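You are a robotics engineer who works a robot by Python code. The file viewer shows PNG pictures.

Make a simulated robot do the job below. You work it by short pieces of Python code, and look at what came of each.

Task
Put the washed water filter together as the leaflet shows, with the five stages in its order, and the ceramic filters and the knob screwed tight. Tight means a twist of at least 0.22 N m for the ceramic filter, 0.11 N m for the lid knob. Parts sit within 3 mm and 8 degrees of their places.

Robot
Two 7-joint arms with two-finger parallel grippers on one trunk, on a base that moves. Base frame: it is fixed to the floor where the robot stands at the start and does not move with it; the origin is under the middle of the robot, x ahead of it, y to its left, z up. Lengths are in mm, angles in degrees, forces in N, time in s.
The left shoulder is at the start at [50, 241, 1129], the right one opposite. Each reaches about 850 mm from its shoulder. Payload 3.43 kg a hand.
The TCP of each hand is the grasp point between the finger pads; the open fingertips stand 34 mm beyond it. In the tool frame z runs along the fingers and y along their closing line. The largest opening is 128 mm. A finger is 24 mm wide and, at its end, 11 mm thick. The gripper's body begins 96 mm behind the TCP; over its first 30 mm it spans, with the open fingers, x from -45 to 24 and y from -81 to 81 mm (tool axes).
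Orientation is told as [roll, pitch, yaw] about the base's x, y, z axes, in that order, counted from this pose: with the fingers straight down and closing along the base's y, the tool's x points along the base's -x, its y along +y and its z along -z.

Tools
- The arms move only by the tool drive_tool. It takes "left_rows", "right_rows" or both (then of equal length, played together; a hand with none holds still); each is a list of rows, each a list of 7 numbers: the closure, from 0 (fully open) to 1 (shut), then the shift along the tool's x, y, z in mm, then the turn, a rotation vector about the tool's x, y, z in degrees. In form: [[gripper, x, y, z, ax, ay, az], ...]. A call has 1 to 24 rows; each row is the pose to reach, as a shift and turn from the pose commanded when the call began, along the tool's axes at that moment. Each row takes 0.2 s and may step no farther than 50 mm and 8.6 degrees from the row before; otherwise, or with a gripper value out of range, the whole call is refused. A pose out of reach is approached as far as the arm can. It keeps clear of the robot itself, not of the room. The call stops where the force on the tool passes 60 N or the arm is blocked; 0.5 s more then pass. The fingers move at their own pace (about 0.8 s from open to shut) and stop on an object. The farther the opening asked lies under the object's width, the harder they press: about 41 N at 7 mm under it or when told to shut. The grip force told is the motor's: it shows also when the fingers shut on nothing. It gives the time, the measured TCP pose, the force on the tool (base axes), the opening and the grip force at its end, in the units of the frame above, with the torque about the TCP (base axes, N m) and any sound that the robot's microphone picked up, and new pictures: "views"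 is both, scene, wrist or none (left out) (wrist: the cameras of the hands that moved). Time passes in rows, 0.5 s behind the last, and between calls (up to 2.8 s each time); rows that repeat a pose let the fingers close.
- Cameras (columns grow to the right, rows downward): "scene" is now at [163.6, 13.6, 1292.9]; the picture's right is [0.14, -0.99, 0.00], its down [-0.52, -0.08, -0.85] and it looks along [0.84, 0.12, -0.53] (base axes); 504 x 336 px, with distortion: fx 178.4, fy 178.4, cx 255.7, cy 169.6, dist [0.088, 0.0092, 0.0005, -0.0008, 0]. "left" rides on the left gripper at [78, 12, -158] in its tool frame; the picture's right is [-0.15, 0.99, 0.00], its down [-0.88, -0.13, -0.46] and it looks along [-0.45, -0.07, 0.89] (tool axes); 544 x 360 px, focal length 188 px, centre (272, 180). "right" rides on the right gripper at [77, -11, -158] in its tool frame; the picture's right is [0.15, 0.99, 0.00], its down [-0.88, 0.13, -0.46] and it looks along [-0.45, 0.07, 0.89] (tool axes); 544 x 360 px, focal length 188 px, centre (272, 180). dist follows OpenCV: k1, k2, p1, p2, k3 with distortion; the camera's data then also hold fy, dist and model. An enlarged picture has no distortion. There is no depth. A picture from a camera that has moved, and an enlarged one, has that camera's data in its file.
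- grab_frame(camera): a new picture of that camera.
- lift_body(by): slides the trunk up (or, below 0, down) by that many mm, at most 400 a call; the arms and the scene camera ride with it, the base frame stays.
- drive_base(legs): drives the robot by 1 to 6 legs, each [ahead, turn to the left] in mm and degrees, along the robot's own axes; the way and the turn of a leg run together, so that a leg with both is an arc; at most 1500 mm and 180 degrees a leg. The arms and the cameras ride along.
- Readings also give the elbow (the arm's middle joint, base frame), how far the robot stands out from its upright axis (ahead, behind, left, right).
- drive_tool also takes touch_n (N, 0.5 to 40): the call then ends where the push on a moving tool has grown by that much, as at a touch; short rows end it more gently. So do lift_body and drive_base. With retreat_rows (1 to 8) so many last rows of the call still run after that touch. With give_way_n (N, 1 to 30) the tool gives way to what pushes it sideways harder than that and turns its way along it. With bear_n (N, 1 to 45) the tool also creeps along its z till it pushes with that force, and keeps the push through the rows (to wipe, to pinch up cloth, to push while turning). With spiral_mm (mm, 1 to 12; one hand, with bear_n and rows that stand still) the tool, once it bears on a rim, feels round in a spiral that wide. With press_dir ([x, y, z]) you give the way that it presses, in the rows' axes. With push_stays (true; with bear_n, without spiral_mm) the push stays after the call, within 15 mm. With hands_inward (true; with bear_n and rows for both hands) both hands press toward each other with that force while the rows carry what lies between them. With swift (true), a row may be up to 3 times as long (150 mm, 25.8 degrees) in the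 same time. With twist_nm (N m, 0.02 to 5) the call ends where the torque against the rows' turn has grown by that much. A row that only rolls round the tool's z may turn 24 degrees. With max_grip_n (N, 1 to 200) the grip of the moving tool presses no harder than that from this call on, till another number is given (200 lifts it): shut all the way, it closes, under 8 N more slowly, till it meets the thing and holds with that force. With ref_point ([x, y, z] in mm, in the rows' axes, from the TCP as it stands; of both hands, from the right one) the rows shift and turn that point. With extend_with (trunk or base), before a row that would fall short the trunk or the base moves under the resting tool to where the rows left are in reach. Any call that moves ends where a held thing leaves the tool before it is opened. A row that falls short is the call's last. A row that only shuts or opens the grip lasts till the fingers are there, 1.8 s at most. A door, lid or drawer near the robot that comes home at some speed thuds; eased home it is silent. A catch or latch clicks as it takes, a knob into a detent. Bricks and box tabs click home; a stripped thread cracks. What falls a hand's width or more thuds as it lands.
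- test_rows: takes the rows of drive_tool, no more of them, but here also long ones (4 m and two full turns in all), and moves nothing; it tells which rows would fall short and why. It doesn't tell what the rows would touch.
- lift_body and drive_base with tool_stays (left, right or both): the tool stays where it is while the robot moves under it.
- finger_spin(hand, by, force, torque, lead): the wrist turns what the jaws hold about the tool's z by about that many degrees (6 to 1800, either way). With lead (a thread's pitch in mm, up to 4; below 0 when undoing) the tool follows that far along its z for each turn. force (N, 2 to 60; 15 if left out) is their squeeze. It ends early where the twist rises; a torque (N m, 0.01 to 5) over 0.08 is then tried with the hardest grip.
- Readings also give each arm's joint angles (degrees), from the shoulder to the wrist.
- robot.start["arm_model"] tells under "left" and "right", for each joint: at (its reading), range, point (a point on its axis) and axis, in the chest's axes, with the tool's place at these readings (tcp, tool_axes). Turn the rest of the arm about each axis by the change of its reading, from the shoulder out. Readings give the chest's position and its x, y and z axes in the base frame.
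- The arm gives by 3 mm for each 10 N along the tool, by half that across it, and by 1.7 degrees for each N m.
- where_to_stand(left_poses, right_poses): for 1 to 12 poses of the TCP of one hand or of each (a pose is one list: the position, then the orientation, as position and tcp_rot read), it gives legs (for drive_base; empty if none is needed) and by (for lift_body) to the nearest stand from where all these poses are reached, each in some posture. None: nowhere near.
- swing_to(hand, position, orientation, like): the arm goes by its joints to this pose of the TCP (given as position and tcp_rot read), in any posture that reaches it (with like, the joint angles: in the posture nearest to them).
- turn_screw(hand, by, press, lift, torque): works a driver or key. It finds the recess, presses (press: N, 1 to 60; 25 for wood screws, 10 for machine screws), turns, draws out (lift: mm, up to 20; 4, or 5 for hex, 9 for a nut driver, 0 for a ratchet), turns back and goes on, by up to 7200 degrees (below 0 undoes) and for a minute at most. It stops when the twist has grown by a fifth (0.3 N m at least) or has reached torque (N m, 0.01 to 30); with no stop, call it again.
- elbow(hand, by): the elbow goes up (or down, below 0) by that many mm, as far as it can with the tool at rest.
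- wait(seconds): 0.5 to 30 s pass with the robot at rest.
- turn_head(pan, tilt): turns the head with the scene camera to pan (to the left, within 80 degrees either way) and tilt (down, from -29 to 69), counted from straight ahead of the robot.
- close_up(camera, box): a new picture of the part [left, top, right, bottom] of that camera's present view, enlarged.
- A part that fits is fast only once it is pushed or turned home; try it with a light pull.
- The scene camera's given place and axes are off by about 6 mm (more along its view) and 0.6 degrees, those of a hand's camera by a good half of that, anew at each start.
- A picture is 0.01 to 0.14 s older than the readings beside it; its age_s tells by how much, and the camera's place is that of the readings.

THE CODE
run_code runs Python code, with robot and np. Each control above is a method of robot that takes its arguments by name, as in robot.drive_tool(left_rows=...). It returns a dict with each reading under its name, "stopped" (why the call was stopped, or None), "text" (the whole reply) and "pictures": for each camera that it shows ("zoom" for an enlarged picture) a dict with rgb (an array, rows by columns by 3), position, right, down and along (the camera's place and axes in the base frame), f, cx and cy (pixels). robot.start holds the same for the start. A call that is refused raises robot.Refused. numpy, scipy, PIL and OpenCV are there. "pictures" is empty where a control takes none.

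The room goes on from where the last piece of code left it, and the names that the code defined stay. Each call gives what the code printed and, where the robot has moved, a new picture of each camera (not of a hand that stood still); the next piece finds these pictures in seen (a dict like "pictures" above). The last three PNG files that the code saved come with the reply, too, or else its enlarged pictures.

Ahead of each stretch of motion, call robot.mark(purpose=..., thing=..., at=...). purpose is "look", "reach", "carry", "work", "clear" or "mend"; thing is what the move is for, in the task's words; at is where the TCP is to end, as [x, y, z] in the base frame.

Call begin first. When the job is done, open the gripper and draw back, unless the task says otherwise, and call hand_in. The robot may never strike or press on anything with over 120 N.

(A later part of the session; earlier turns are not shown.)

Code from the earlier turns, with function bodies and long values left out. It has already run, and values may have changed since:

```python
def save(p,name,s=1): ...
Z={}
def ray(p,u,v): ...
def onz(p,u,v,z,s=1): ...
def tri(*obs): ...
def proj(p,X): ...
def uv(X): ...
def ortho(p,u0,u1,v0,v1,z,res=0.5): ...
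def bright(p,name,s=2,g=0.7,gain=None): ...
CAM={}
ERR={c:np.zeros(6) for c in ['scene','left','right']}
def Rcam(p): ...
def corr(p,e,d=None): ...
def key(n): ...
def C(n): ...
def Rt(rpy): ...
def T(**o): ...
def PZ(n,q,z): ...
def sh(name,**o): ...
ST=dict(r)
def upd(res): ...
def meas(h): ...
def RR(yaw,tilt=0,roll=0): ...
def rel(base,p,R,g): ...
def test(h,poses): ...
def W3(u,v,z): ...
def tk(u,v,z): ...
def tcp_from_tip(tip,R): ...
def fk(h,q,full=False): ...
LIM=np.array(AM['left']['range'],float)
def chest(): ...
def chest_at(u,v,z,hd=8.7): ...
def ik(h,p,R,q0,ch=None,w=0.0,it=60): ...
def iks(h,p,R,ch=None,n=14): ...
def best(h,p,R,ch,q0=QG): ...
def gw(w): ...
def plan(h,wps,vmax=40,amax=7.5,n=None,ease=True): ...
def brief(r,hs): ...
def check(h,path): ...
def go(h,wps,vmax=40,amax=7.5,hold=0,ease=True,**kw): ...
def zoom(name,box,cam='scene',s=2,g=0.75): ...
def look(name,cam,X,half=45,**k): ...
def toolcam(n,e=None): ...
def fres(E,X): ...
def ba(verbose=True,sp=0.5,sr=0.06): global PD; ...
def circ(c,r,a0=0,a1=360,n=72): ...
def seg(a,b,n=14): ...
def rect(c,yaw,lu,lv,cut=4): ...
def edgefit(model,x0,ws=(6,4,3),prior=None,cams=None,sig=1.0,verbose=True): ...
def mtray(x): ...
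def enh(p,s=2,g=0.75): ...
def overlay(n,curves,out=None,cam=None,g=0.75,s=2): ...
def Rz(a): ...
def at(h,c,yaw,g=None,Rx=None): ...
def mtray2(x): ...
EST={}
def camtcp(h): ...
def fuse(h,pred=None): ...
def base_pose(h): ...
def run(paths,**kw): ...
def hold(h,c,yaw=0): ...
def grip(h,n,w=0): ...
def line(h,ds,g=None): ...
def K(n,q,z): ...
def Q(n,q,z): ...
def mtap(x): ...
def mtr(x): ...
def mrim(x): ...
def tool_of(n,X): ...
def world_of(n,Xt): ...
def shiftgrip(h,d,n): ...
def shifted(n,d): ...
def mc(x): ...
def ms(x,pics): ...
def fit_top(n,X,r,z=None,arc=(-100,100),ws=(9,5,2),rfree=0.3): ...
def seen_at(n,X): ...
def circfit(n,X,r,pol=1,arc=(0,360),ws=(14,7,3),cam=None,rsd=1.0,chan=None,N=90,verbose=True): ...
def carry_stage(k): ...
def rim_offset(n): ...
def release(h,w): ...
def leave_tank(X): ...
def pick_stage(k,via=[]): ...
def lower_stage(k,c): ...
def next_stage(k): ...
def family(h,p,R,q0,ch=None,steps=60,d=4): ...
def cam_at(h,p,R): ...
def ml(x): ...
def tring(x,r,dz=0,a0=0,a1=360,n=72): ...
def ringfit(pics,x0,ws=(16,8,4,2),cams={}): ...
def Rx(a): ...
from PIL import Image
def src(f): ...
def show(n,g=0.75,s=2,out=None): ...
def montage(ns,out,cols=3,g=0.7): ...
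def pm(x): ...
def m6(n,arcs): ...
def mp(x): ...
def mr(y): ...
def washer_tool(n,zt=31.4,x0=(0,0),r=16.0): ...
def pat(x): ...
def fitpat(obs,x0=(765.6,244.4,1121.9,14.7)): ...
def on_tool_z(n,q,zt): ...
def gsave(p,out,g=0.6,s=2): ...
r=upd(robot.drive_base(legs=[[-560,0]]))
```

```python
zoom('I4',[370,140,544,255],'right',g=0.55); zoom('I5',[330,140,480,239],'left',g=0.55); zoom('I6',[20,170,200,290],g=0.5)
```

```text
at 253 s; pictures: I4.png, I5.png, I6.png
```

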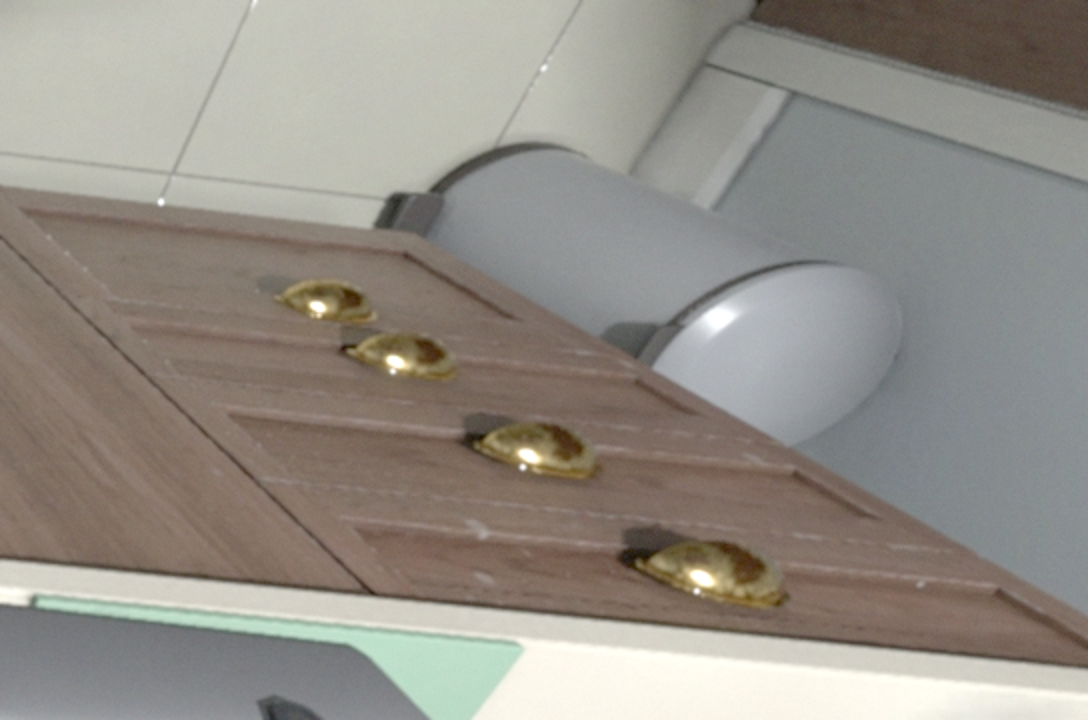

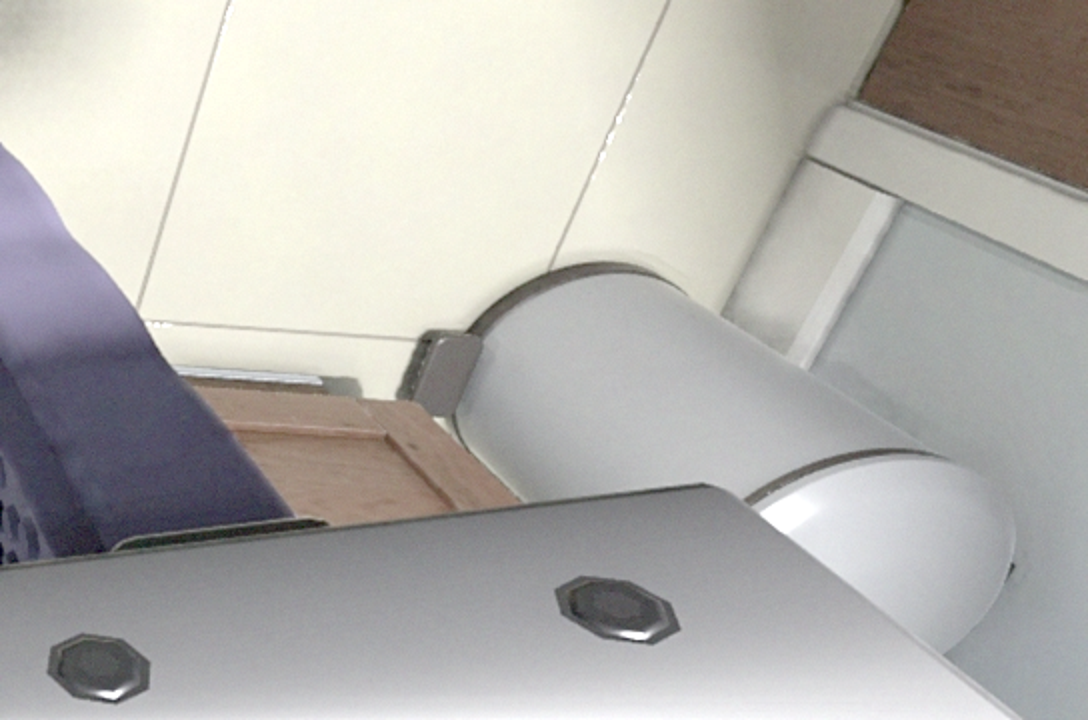

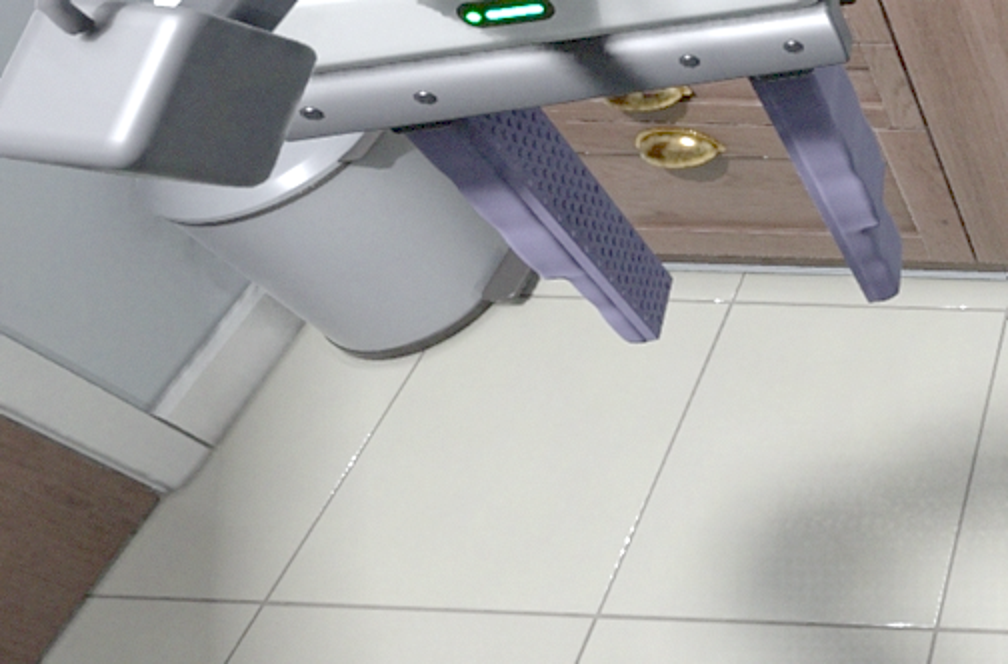

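```python
robot.mark(purpose='look',thing='missing ceramic filters, washer and knob',at=[-650.,170.,1076.])
r=upd(robot.drive_base(legs=[[0,160]])); print(r['stopped'],ST['robot x, y, heading'])
EST.clear(); fuse('left'); fuse('right')
gsave(r['pictures']['scene'],'sc.png')
for h in ('left','right'): gsave(robot.grab_frame(camera=h)['pictures'][h],h+'.png')
```

```text
None [-277.3, 148.0, 170.8]
left est [-642.4   35.2 1075.4] uv [-630.8  126.5 1075.4] read-est [-0.4  0.4  0.1] cam-est [ 0.3 -0.3 -0.1]
right est [-677.8  534.7 1279.9] uv [-594.6  625.9 1279.9] read-est [ 0.7 -1.2 -0.3] cam-est [-0.6  0.9  0.2]
at 260 s; pictures: scene, right, left, sc.png, left.png, right.png
```

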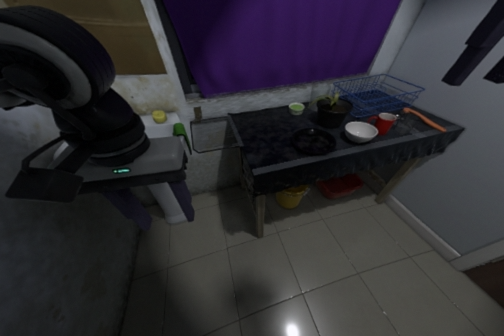

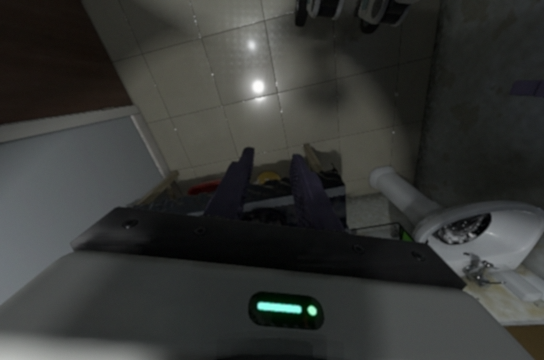

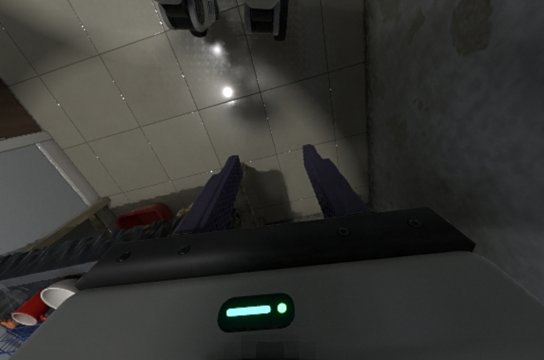

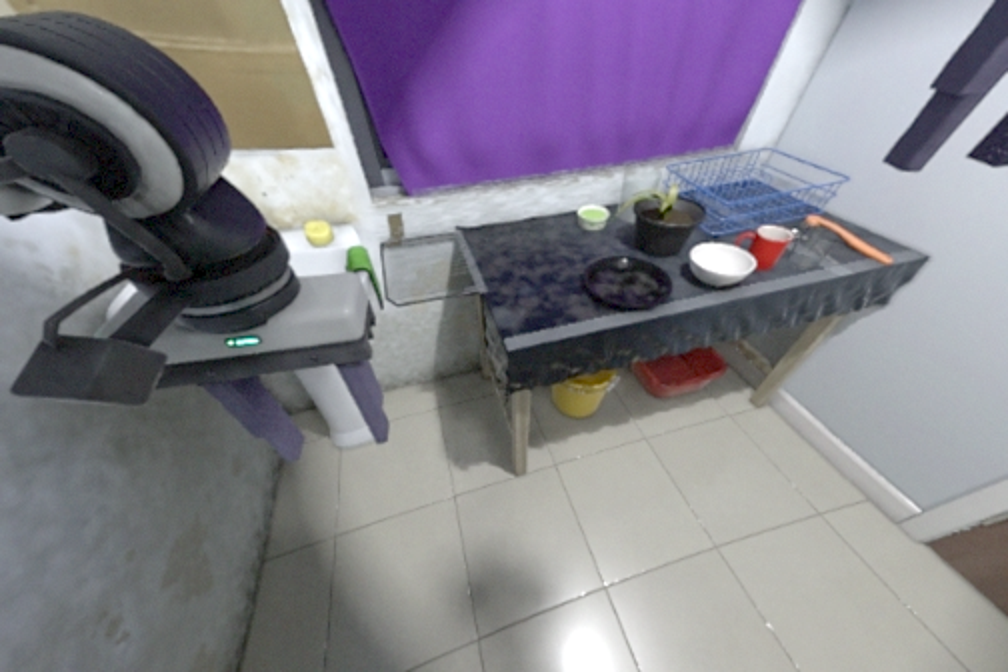

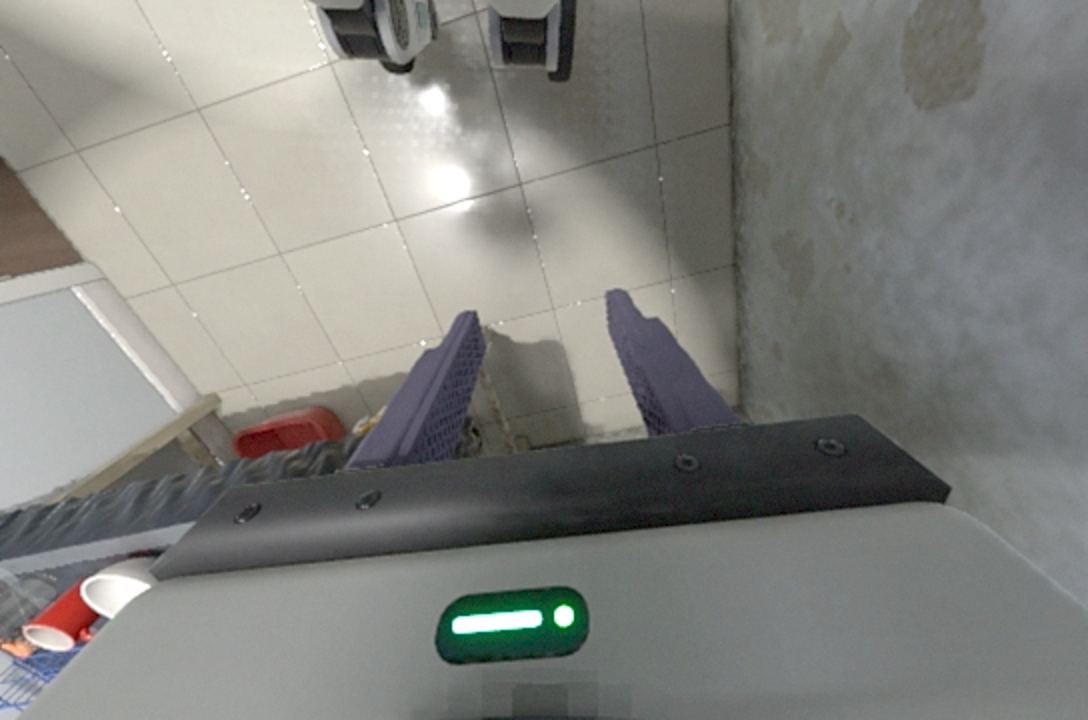

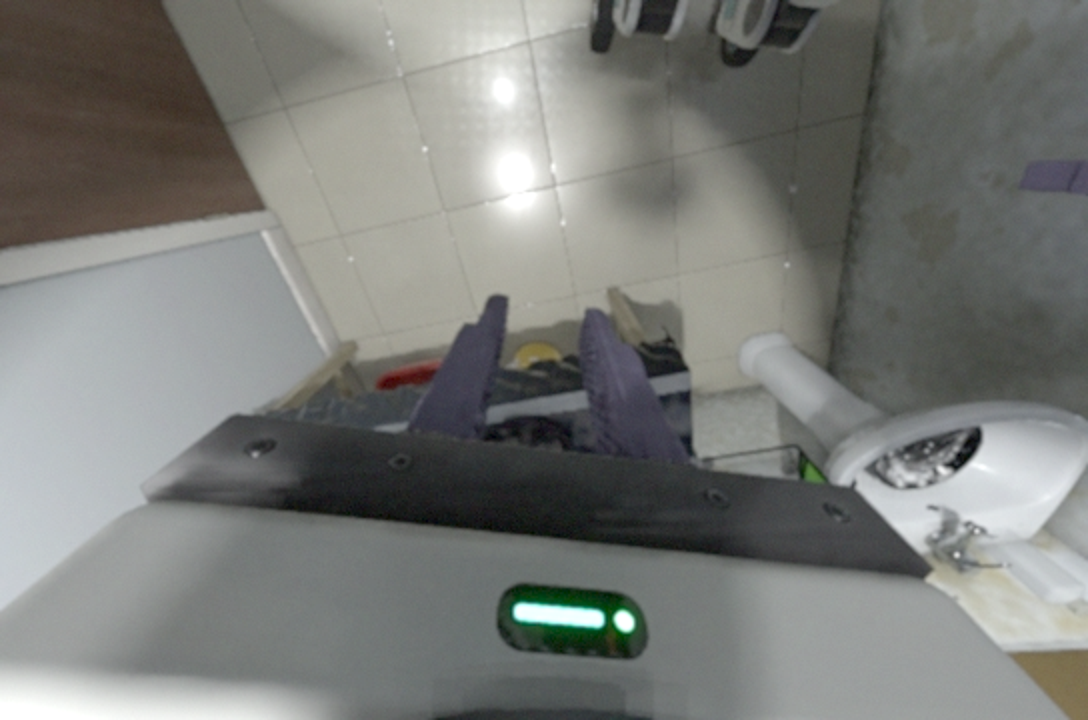

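```python
zoom('J1',[410,190,544,310],'right',g=0.6); zoom('J2',[280,65,460,160],g=0.55); zoom('J3',[240,160,400,240],g=0.5)
```

```text
at 260 s; pictures: J1.png, J2.png, J3.png
```

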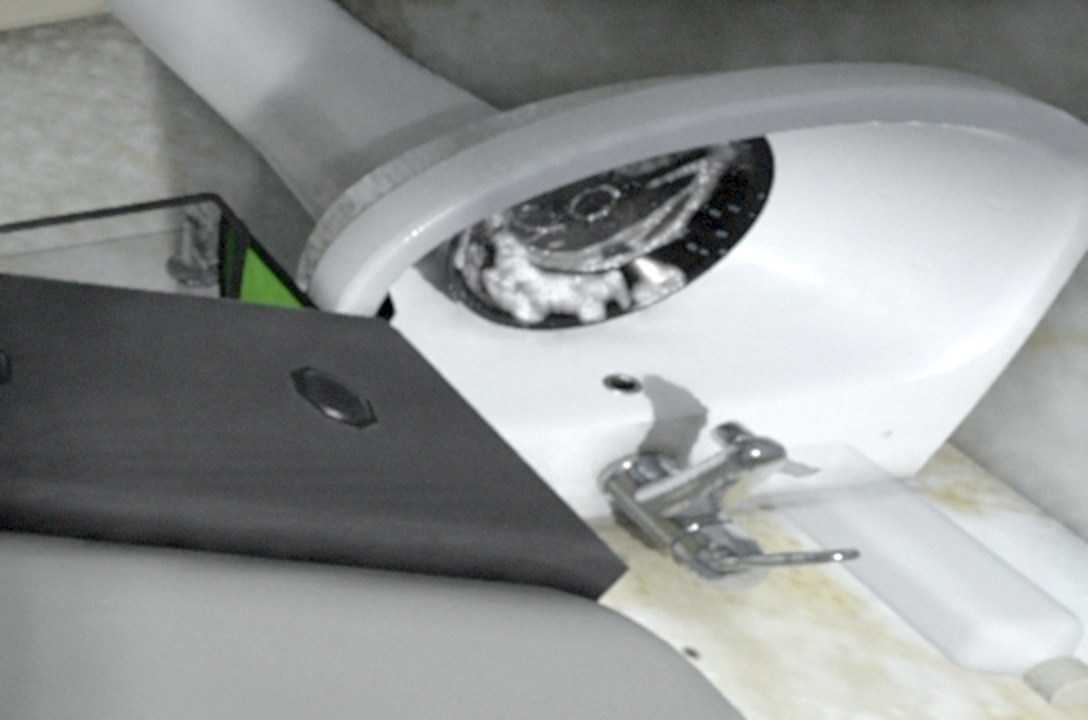

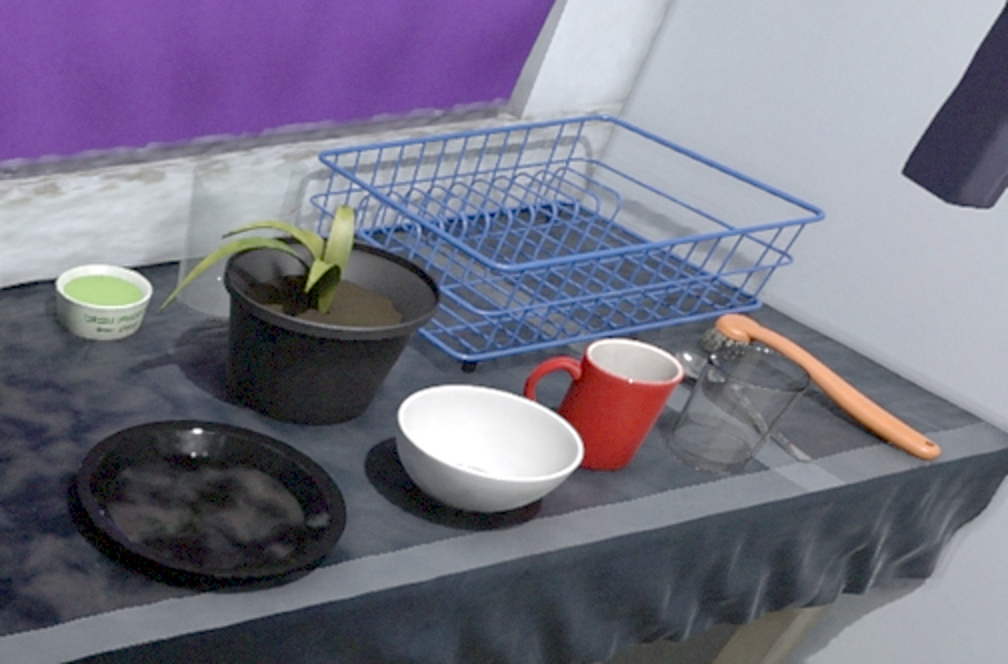

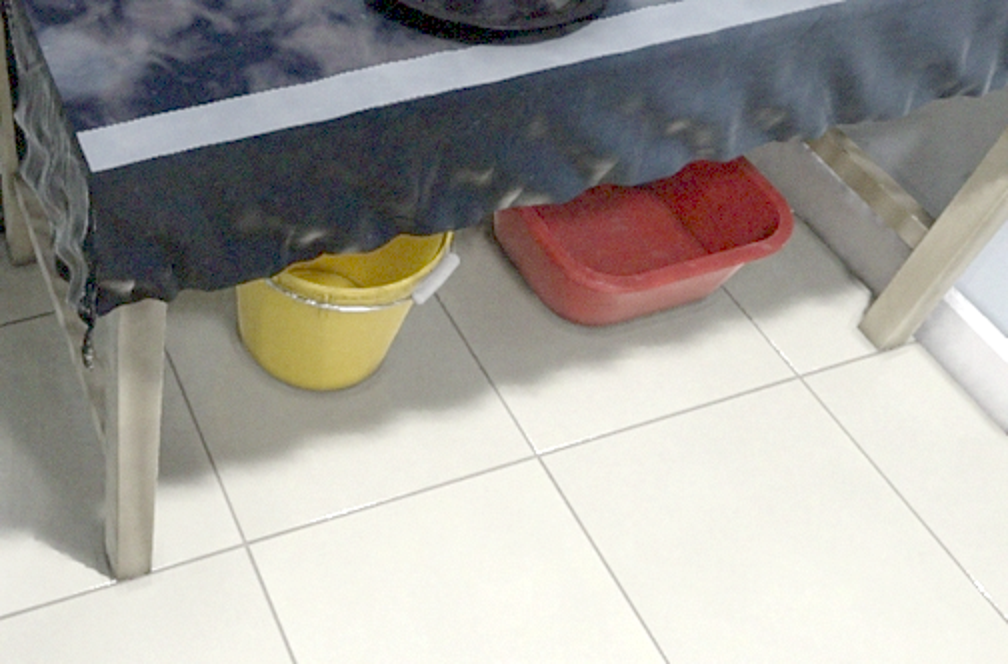

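```python
zoom('J4',[425,205,500,255],'right',g=0.6); zoom('J5',[310,120,440,206],'right',g=0.5); zoom('J6',[120,95,260,235],g=0.55)
```

```text
at 260 s; pictures: J4.png, J5.png, J6.png
```

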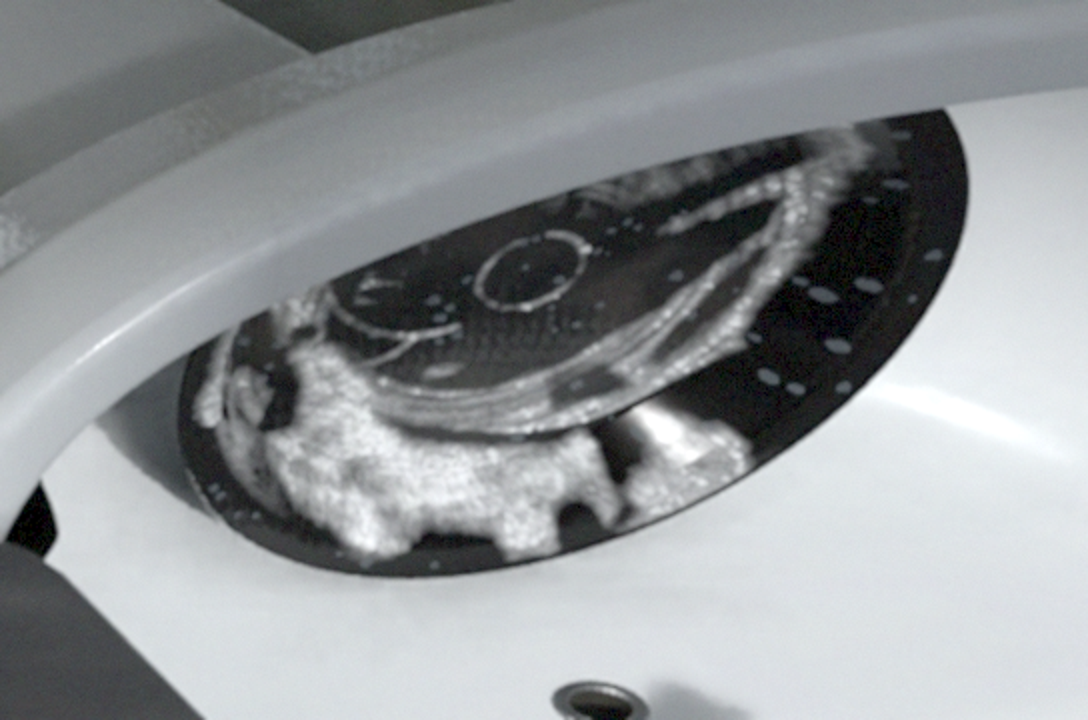

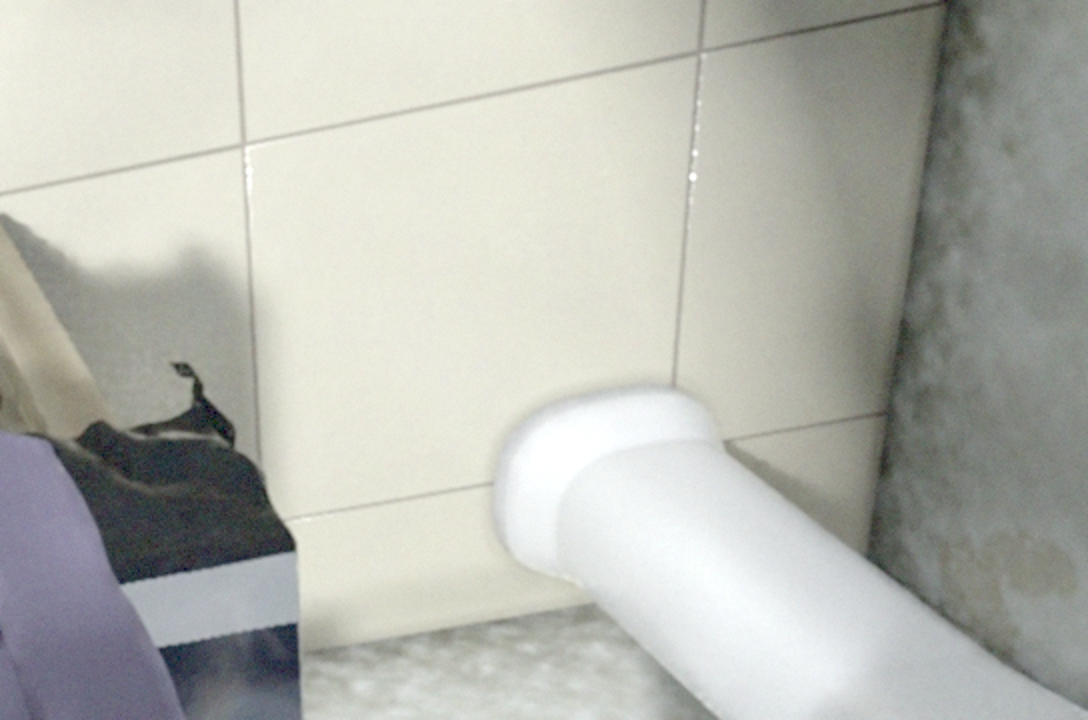

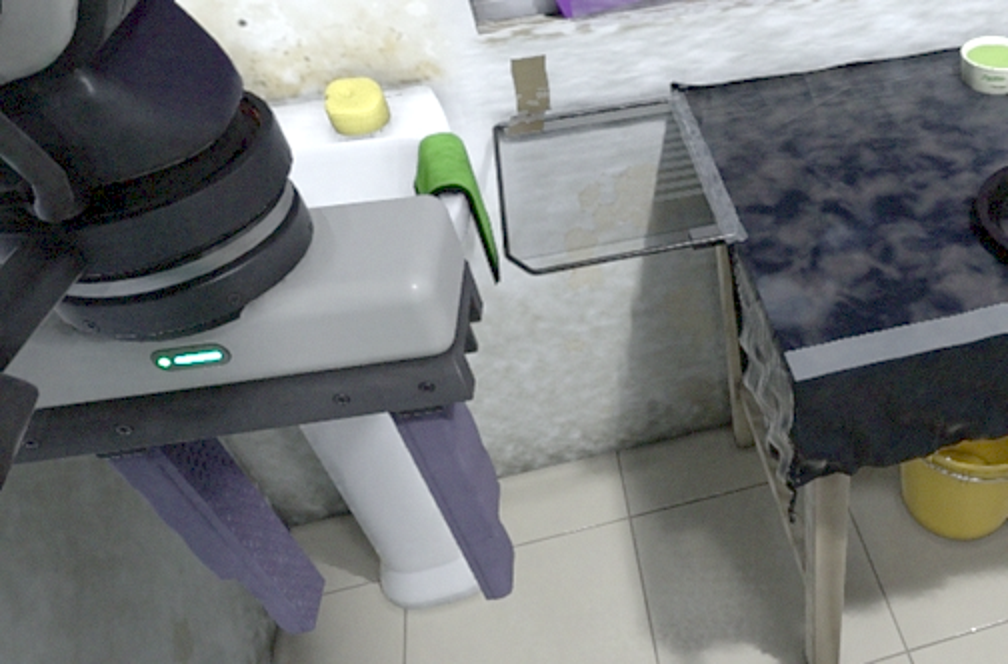

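```python
robot.mark(purpose='look',thing='missing ceramic filters, washer and knob',at=[30.,370.,1076.])
r=upd(robot.drive_base(legs=[[0,-161.5]])); print(r['stopped'],ST['robot x, y, heading'])
r=upd(robot.turn_head(pan=0,tilt=22))
EST.clear(); fuse('left'); fuse('right')
gsave(r['pictures']['scene'],'sc.png')
```

```text
None [-276.0, 148.0, 6.7]
left est [  42.5  357.1 1075.1] uv [  93.   347.3 1075.1] read-est [-1.   0.2 -1. ] cam-est [ 0.8 -0.2  0.8]
right est [ 212.6 -112.4 1280.3] uv [ 194.4 -141.6 1280.3] read-est [-0.3  0.1 -0.6] cam-est [ 0.3 -0.1  0.5]
at 268 s; pictures: scene, right, left, sc.png
```

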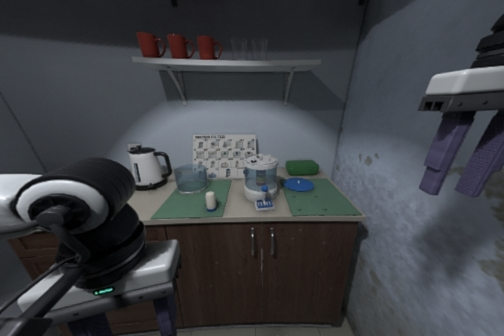

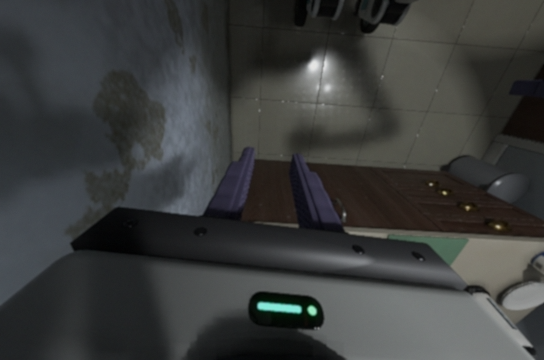

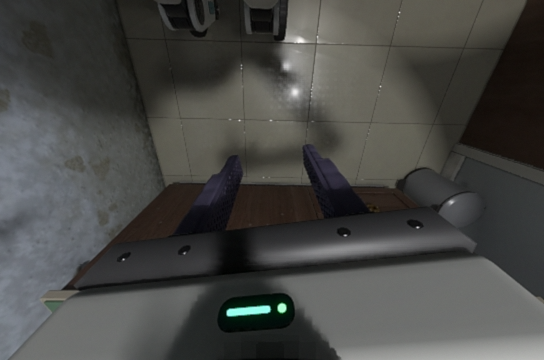

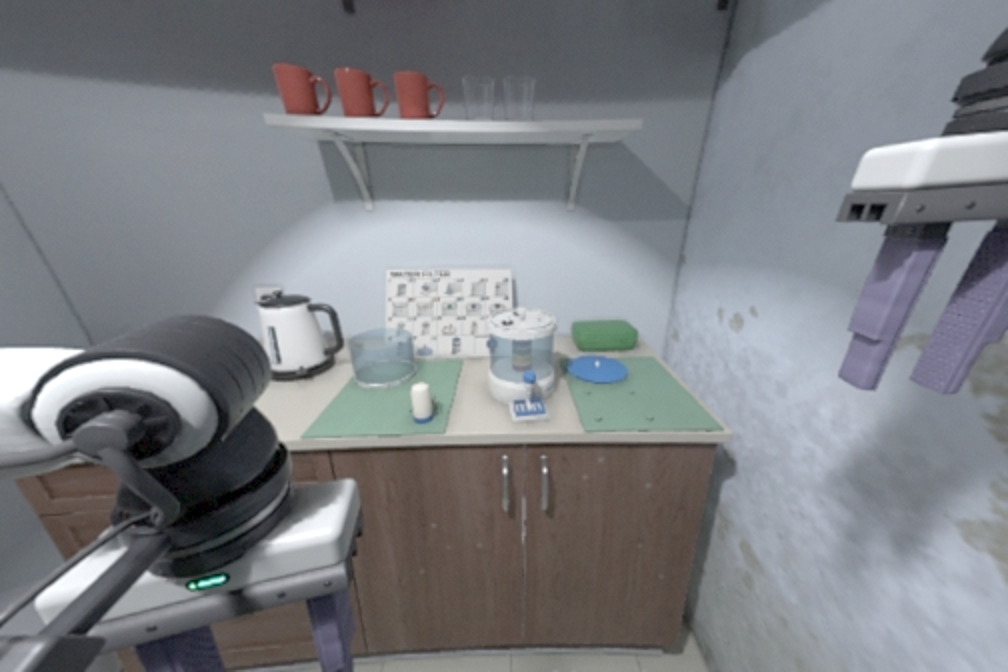

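```python
zoom('K1',[240,218,286,262],g=0.6); zoom('K2',[245,255,281,300],g=0.6); zoom('K3',[110,25,340,110],g=0.55)
```

```text
at 268 s; pictures: K1.png, K2.png, K3.png
```

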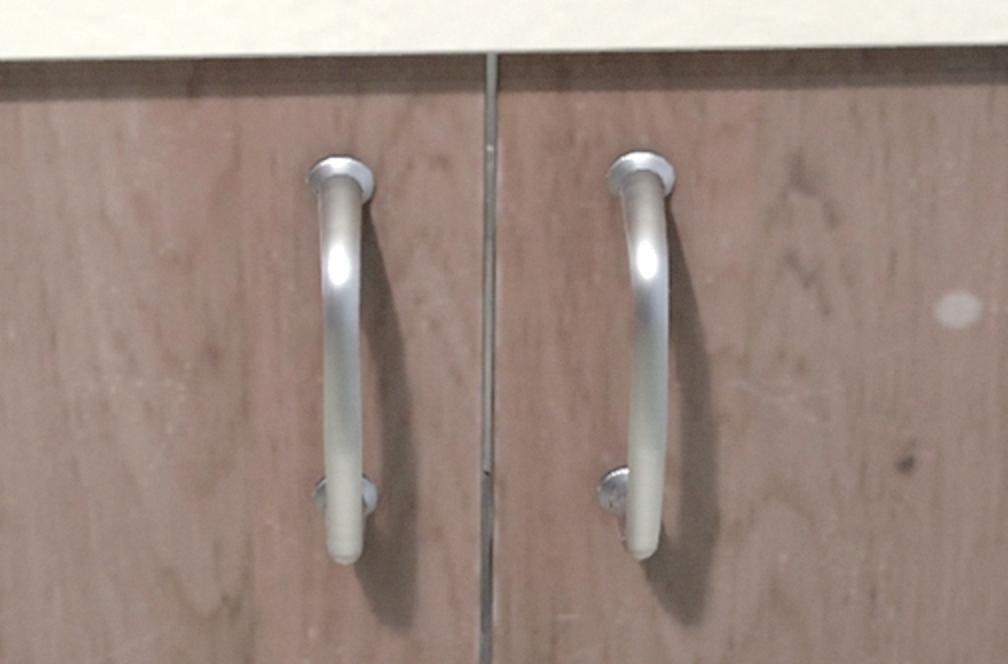

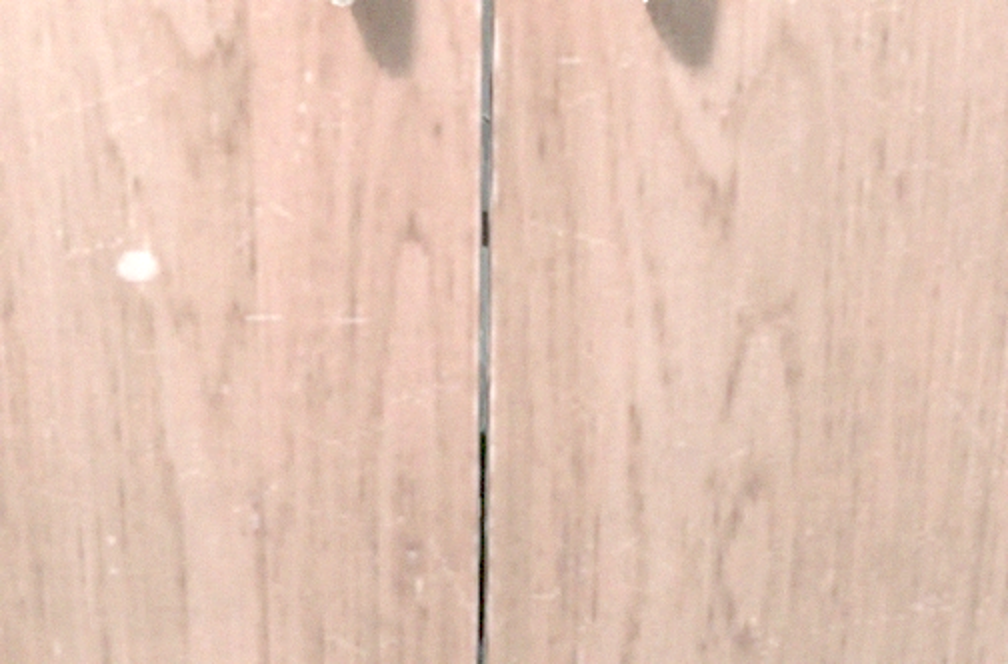

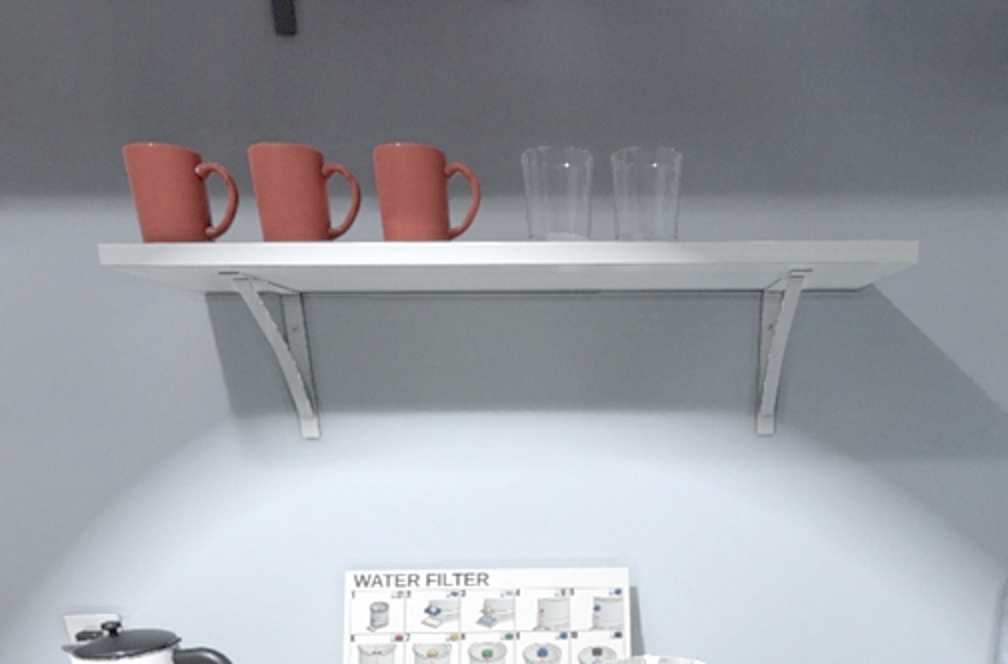

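```python
look('K4','right',W3(580,120,800),half=35,g=0.55)
print(uv(PZ('K1',(340,175),850)),uv(PZ('K1',(640,172),850)))
```

```text
[567.7 181.2 850. ] [566.   94.1 850. ]
at 268 s; pictures: K4.png
```

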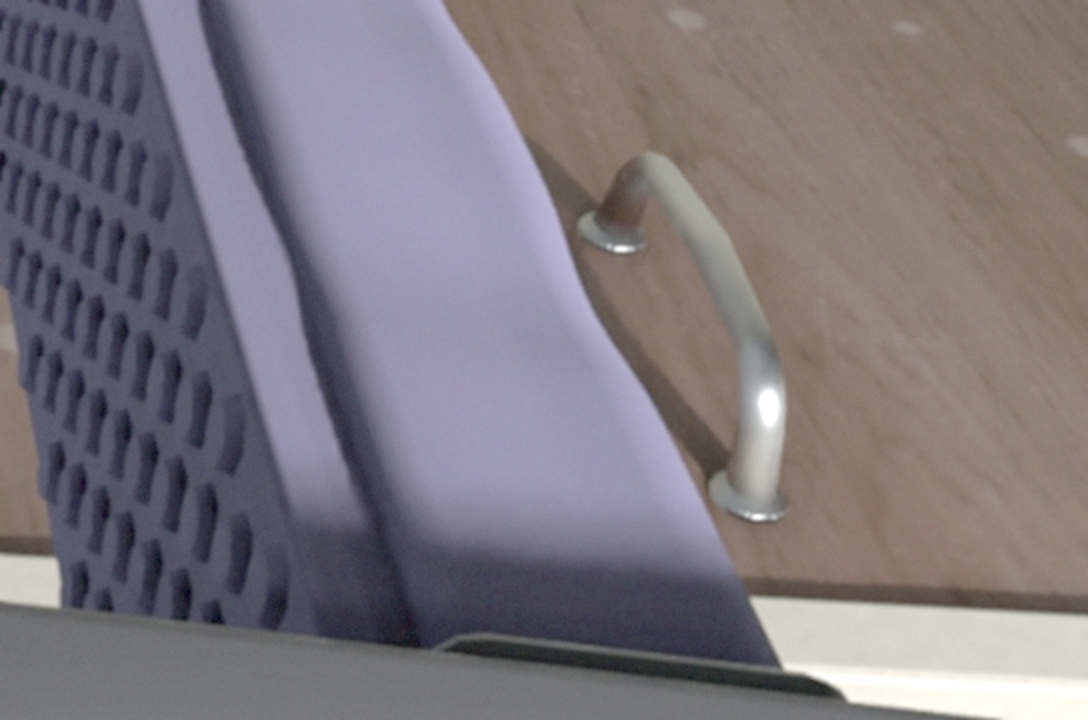

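```python
a=sh('top rosette',K1=(340,180),K4=(749,497)); b=sh('bottom rosette',K1=(346,497),K4=(612,231))
def on_v(n,q,v):
    A=uv(PZ(n,q,700));B=uv(PZ(n,q,900)); return A+(B-A)*(v-A[1])/(B[1]-A[1])
def on_u(n,q,u):
    A=uv(PZ(n,q,700));B=uv(PZ(n,q,900)); return A+(B-A)*(u-A[0])/(B[0]-A[0])
vv=(uv(a)[1]+uv(b)[1])/2
for q in [(650,162),(722,248),(762,350),(766,410)]: print(on_v('K4',q,vv).round(1))
print('right handle',on_u('K1',(641,175),uv(a)[0]).round(1),'gap',on_u('K1',(490,175),uv(a)[0]).round(1))
f=corr(robot.grab_frame(camera='scene')['pictures']['scene'],ERR['scene']); Z['K5']=robot.grab_frame(camera='scene')['pictures']['scene']; CAM['K5']='scene'
for q in [(330,452),(716,447),(360,650),(683,648),(20,478)]: print(q,on_u('K5',q,uv(a)[0]).round(0))
print('robot',uv([*ST['robot x, y, heading'][:2],0]))
```

```text
top rosette [582.7 267.7 809.1] uv [614.9 181.9 809.1] [1.2, 1.2]
bottom rosette [582.4 267.6 679.5] uv [614.6 181.8 679.5] [1.5, 1.5]
[579.5 181.9 696.3]
[569.6 181.9 756.6]
[576.7 181.9 795.2]
[588.4 181.9 806.5]
right handle [614.9  87.3 806.9] gap [614.9 134.5 808.2]
(330, 452) [615. 583. 848.]
(716, 447) [ 615. -318.  838.]
(360, 650) [615. 605. 163.]
(683, 648) [ 615. -339.  125.]
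(20, 478) [ 615. 1165.  834.]
robot [-252.1  185.9    0. ]
at 268 s; pictures: none, as the robot has not moved
```

```python
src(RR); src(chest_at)
for t in (45,-45): print(t,RR(8.2,t,0)[:,2].round(2))
sgn=1 if RR(8.2,45,0)[0,2]>0 else -1
q0=ST['right_joint angles']; print(q0)
HG=np.array([615.,-318.]); H0=np.array([572.,87.])
def door_pose(th,tilt=50,z=750,back=8):
    c,s=np.cos(np.radians(th)),np.sin(np.radians(th)); d=H0-HG; d=np.array([c*d[0]-s*d[1],s*d[0]+c*d[1]]); p=HG+d
    R=RR(8.2+th,sgn*tilt,0); return W3(p[0],p[1],z)-R[:,2]*back,R
for ub in (-130,-80):
  for zc in (1220,1130):
    ch=chest_at(ub,186,zc); q=np.array(q0,float); out=[]
    p0=W3(ub+446,-141,zc+60); 
    for s in np.linspace(0,1,8):
        p,R=door_pose(0); pp=p0+(p-R[:,2]*50-p0)*s; q,e,m,el=ik('right',pp,RR(8.2,sgn*50*s,0),q,ch,w=0.05)
    for th in (0,20,40,60):
        p,R=door_pose(th); q,e,m,el=ik('right',p,R,q,ch,w=0.05); out.append((th,round(e,1),round(m),uv(el).round(0).tolist()))
    print(ub,zc,out,q.round(0))
```

```text
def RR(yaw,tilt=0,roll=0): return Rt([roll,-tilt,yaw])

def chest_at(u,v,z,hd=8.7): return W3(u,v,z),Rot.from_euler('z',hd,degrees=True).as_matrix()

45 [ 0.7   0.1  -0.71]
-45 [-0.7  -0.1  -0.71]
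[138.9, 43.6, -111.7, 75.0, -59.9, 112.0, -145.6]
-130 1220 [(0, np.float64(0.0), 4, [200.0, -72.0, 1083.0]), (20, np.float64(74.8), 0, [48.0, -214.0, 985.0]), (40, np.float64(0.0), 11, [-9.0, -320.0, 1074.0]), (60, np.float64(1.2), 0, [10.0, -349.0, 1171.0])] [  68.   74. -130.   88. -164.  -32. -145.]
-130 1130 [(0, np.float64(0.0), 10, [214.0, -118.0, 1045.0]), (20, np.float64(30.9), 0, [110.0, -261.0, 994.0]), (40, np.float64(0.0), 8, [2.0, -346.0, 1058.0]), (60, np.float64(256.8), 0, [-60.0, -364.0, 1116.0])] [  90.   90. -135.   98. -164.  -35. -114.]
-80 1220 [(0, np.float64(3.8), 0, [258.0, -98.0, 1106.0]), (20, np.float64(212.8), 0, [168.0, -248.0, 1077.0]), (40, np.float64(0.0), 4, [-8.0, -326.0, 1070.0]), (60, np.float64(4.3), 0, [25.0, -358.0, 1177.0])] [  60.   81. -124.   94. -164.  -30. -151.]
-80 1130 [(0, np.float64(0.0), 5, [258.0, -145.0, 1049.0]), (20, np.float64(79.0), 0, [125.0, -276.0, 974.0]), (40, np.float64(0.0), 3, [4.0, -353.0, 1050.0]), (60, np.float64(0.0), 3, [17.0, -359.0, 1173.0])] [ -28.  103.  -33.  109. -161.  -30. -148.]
at 268 s; pictures: none, as the robot has not moved
```

```python
print(LIM.round(0).tolist())
def door_pose(th,tilt=30,z=750,back=6,fol=0.5,yaw0=8.2):
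    c,s=np.cos(np.radians(th)),np.sin(np.radians(th)); d=H0-HG; d=np.array([c*d[0]-s*d[1],s*d[0]+c*d[1]]); p=HG+d
    R=RR(yaw0+fol*th,tilt,0); return W3(p[0],p[1],z)-R[:,2]*back,R
res=[]
for ub in (-180,-130,-80):
  for zc in (1220,1120,1020):
    for tilt in (28,38):
      for fol in (0,0.4):
        ch=chest_at(ub,186,zc); q=np.array(q0,float); p0=W3(ub+446,-141,zc+60); E=[];M=[];V=[];J=[]
        p,R=door_pose(0,tilt,fol=fol)
        seq=[(p0+(p-R[:,2]*50-p0)*s,RR(8.2,tilt*s,0)) for s in np.linspace(0,1,12)]+[door_pose(th,tilt,fol=fol) for th in range(0,61,6)]
        for pp,RRr in seq:
            qn,e,m,el=ik('right',pp,RRr,q,ch,w=0.05); J.append(np.abs(qn-q).max()); q=qn; E.append(e);M.append(m);V.append(uv(el)[1])
        res.append((round(max(E),1),round(min(M)),round(max(J[1:])),round(min(V)),ub,zc,tilt,fol,q.round(0).tolist()))
for r_ in sorted(res,key=lambda r:(r[0]>0.5,r[2]))[:12]: print(r_)
```

```text
[[-66.0, 170.0], [-23.0, 147.0], [-147.0, 147.0], [2.0, 144.0], [-164.0, 164.0], [-115.0, 115.0], [-172.0, 172.0]]
(np.float64(0.0), 1, 14, -365, -80, 1120, 28, 0, [49.0, 92.0, -94.0, 141.0, -158.0, 51.0, -104.0])
(np.float64(0.0), 1, 14, -365, -80, 1120, 28, 0.4, [48.0, 98.0, -92.0, 135.0, -139.0, 32.0, -143.0])
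(np.float64(0.0), 1, 16, -365, -130, 1120, 38, 0.4, [44.0, 94.0, -89.0, 128.0, -153.0, 22.0, -132.0])
(np.float64(0.0), 1, 17, -365, -130, 1020, 28, 0, [77.0, 94.0, -92.0, 142.0, -125.0, 63.0, -123.0])
(np.float64(0.0), 1, 17, -364, -130, 1020, 28, 0.4, [74.0, 99.0, -89.0, 136.0, -107.0, 51.0, -162.0])
(np.float64(0.0), 1, 17, -365, -130, 1020, 38, 0.4, [61.0, 106.0, -85.0, 138.0, -116.0, 32.0, -160.0])
(np.float64(0.0), 0, 17, -361, -80, 1220, 28, 0.4, [26.0, 84.0, -82.0, 120.0, -163.0, 26.0, -125.0])
(np.float64(0.0), 1, 19, -365, -180, 1020, 38, 0, [73.0, 90.0, -93.0, 138.0, -140.0, 56.0, -115.0])
(np.float64(0.0), 1, 19, -365, -180, 1020, 38, 0.4, [71.0, 96.0, -90.0, 130.0, -112.0, 38.0, -161.0])
(np.float64(0.0), 1, 19, -362, -130, 1120, 28, 0, [56.0, 86.0, -94.0, 134.0, -148.0, 52.0, -110.0])
(np.float64(0.0), 1, 19, -365, -130, 1120, 28, 0.4, [58.0, 91.0, -94.0, 128.0, -129.0, 36.0, -150.0])
(np.float64(0.0), 1, 24, -358, -180, 1120, 38, 0, [51.0, 82.0, -90.0, 128.0, -163.0, 48.0, -101.0])
at 268 s; pictures: none, as the robot has not moved
```

```python
HG=np.array([615.,585.]); H0=np.array([572.,182.]); qL=ST['left_joint angles']
def door_pose(th,tilt=30,z=750,back=6,fol=0.5,yaw0=8.2):
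    c,s=np.cos(np.radians(-th)),np.sin(np.radians(-th)); d=H0-HG; d=np.array([c*d[0]-s*d[1],s*d[0]+c*d[1]]); p=HG+d
    R=RR(yaw0-fol*th,tilt,0); return W3(p[0],p[1],z)-R[:,2]*back,R
print([uv(door_pose(t)[0]).round() for t in (0,30,60)])
res=[]
for ub in (-180,-130,-80):
  for zc in (1220,1120):
    for tilt in (26,36):
      for fol in (0.2,0.5):
       for y0 in (8.2,-5):
        ch=chest_at(ub,190,zc); q=np.array(qL,float); p0=W3(ub+345,351,zc-145); E=[];M=[];V=[];J=[]
        p,R=door_pose(0,tilt,fol=fol,yaw0=y0)
        seq=[(p0+(p-R[:,2]*50-p0)*s,RR(17+(y0-17)*s,tilt*s,0)) for s in np.linspace(0,1,12)]+[door_pose(th,tilt,fol=fol,yaw0=y0) for th in range(0,61,6)]
        for k,(pp,RRr) in enumerate(seq):
            qn,e,m,el=ik('left',pp,RRr,q,ch,w=0.05); J.append(np.abs(qn-q).max()); q=qn; E.append(e);M.append(m)
            if k==12: qa=q.round(0).tolist()
        res.append((round(max(E),1),round(min(M)),round(max(J[1:])),ub,zc,tilt,fol,y0,qa,q.round(0).tolist()))
for r_ in sorted(res,key=lambda r:(r[0]>0.5,r[2]))[:10]: print(r_)
```

```text
[array([569., 182., 755.]), array([373., 258., 755.]), array([242., 422., 755.])]
(np.float64(0.0), 7, 14, -80, 1120, 36, 0.5, -5, [79.0, 5.0, -107.0, 62.0, -127.0, 48.0, -116.0], [49.0, 86.0, -94.0, 137.0, -148.0, 30.0, -148.0])
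(np.float64(0.0), 2, 17, -80, 1120, 26, 0.2, -5, [78.0, 0.0, -102.0, 50.0, -111.0, 54.0, -134.0], [59.0, 76.0, -100.0, 142.0, -150.0, 56.0, -124.0])
(np.float64(0.0), 6, 17, -80, 1120, 26, 0.5, -5, [78.0, 0.0, -102.0, 50.0, -111.0, 54.0, -134.0], [64.0, 80.0, -102.0, 138.0, -135.0, 45.0, -153.0])
(np.float64(0.0), 1, 18, -80, 1120, 26, 0.2, 8.2, [78.0, -4.0, -103.0, 46.0, -114.0, 59.0, -119.0], [62.0, 71.0, -104.0, 143.0, -155.0, 66.0, -105.0])
(np.float64(0.0), 3, 19, -80, 1120, 26, 0.5, 8.2, [78.0, -4.0, -103.0, 46.0, -114.0, 59.0, -119.0], [61.0, 78.0, -101.0, 141.0, -146.0, 52.0, -131.0])
(np.float64(0.0), 5, 20, -130, 1120, 36, 0.2, -5, [76.0, -3.0, -104.0, 41.0, -116.0, 43.0, -133.0], [51.0, 76.0, -92.0, 135.0, -159.0, 46.0, -121.0])
(np.float64(0.0), 14, 20, -130, 1120, 36, 0.5, -5, [76.0, -3.0, -104.0, 41.0, -116.0, 43.0, -133.0], [62.0, 80.0, -100.0, 130.0, -136.0, 31.0, -155.0])
(np.float64(0.0), 6, 24, -130, 1120, 36, 0.5, 8.2, [76.0, -9.0, -104.0, 34.0, -121.0, 49.0, -119.0], [54.0, 77.0, -95.0, 134.0, -155.0, 41.0, -129.0])
(np.float64(0.0), 10, 27, -80, 1220, 26, 0.5, -5, [66.0, -10.0, -101.0, 25.0, -111.0, 43.0, -146.0], [47.0, 70.0, -100.0, 123.0, -152.0, 36.0, -145.0])
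(np.float64(0.3), 2, 40, -80, 1220, 26, 0.5, 8.2, [64.0, -20.0, -100.0, 8.0, -112.0, 45.0, -138.0], [42.0, 68.0, -96.0, 125.0, -162.0, 45.0, -125.0])
at 268 s; pictures: none, as the robot has not moved
```

```python
DP=lambda th: door_pose(th,36,fol=0.5,yaw0=-5)
p,R=DP(0)
robot.mark(purpose='reach',thing='cupboard door handle, to look for the missing parts',at=p.tolist())
r=upd(robot.drive_base(legs=[[157,1.5]])); print(r['stopped'],ST['robot x, y, heading'])
r=upd(robot.lift_body(by=-100)); print(ST['chest position'],ST['stands out'])
r=upd(robot.turn_head(pan=0,tilt=48))
EST.clear(); fuse('left'); fuse('right')
pl=plan('left',[(p-R[:,2]*62,R,gw(42))],vmax=36); print(len(pl))
if check('left',pl):
    r=run({'left':pl})
    look('K6','left',W3(575,182,750),half=70,g=0.6); look('K7','scene',W3(575,182,750),half=50,g=0.6)
```

```text
None [-123.1, 168.6, 8.5]
[-120.5, 169.6, 1121.2] [503.0, 280.0, 517.0, 510.0]
left est [195.3 387.1 975. ] uv [248.5 355.2 975. ] read-est [-0.2 -0.3 -0.1] cam-est [0.2 0.2 0. ]
right est [ 376.3  -79.6 1180.1] uv [ 361.1 -132.5 1180.1] read-est [-0.7 -0.1  0. ] cam-est [ 0.6  0.  -0. ]
14
every row is in reach
left pos [500.7, 263.9, 803.6] uv [533.2 189.8 803.6] rot [0.1, -35.8, -5.1] F [0.1, -0.4, 0.0] T [0.0, -0.02, 0.0] w 42.4 gf 0.1 q [  83.   12. -104.   76. -127.   55. -113.]
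t 276.6 stopped: None ["left joints allow a turn about the tool's z of: [80.0, -320.0]", 'stops so far: 1']
left est [500.3 264.7 804.6] uv [533.  190.6 804.6] read-est [ 0.4 -0.8 -1. ] cam-est [-0.3 -0.1  0.3]
at 277 s; pictures: scene, right, left, K6.png, K7.png
```

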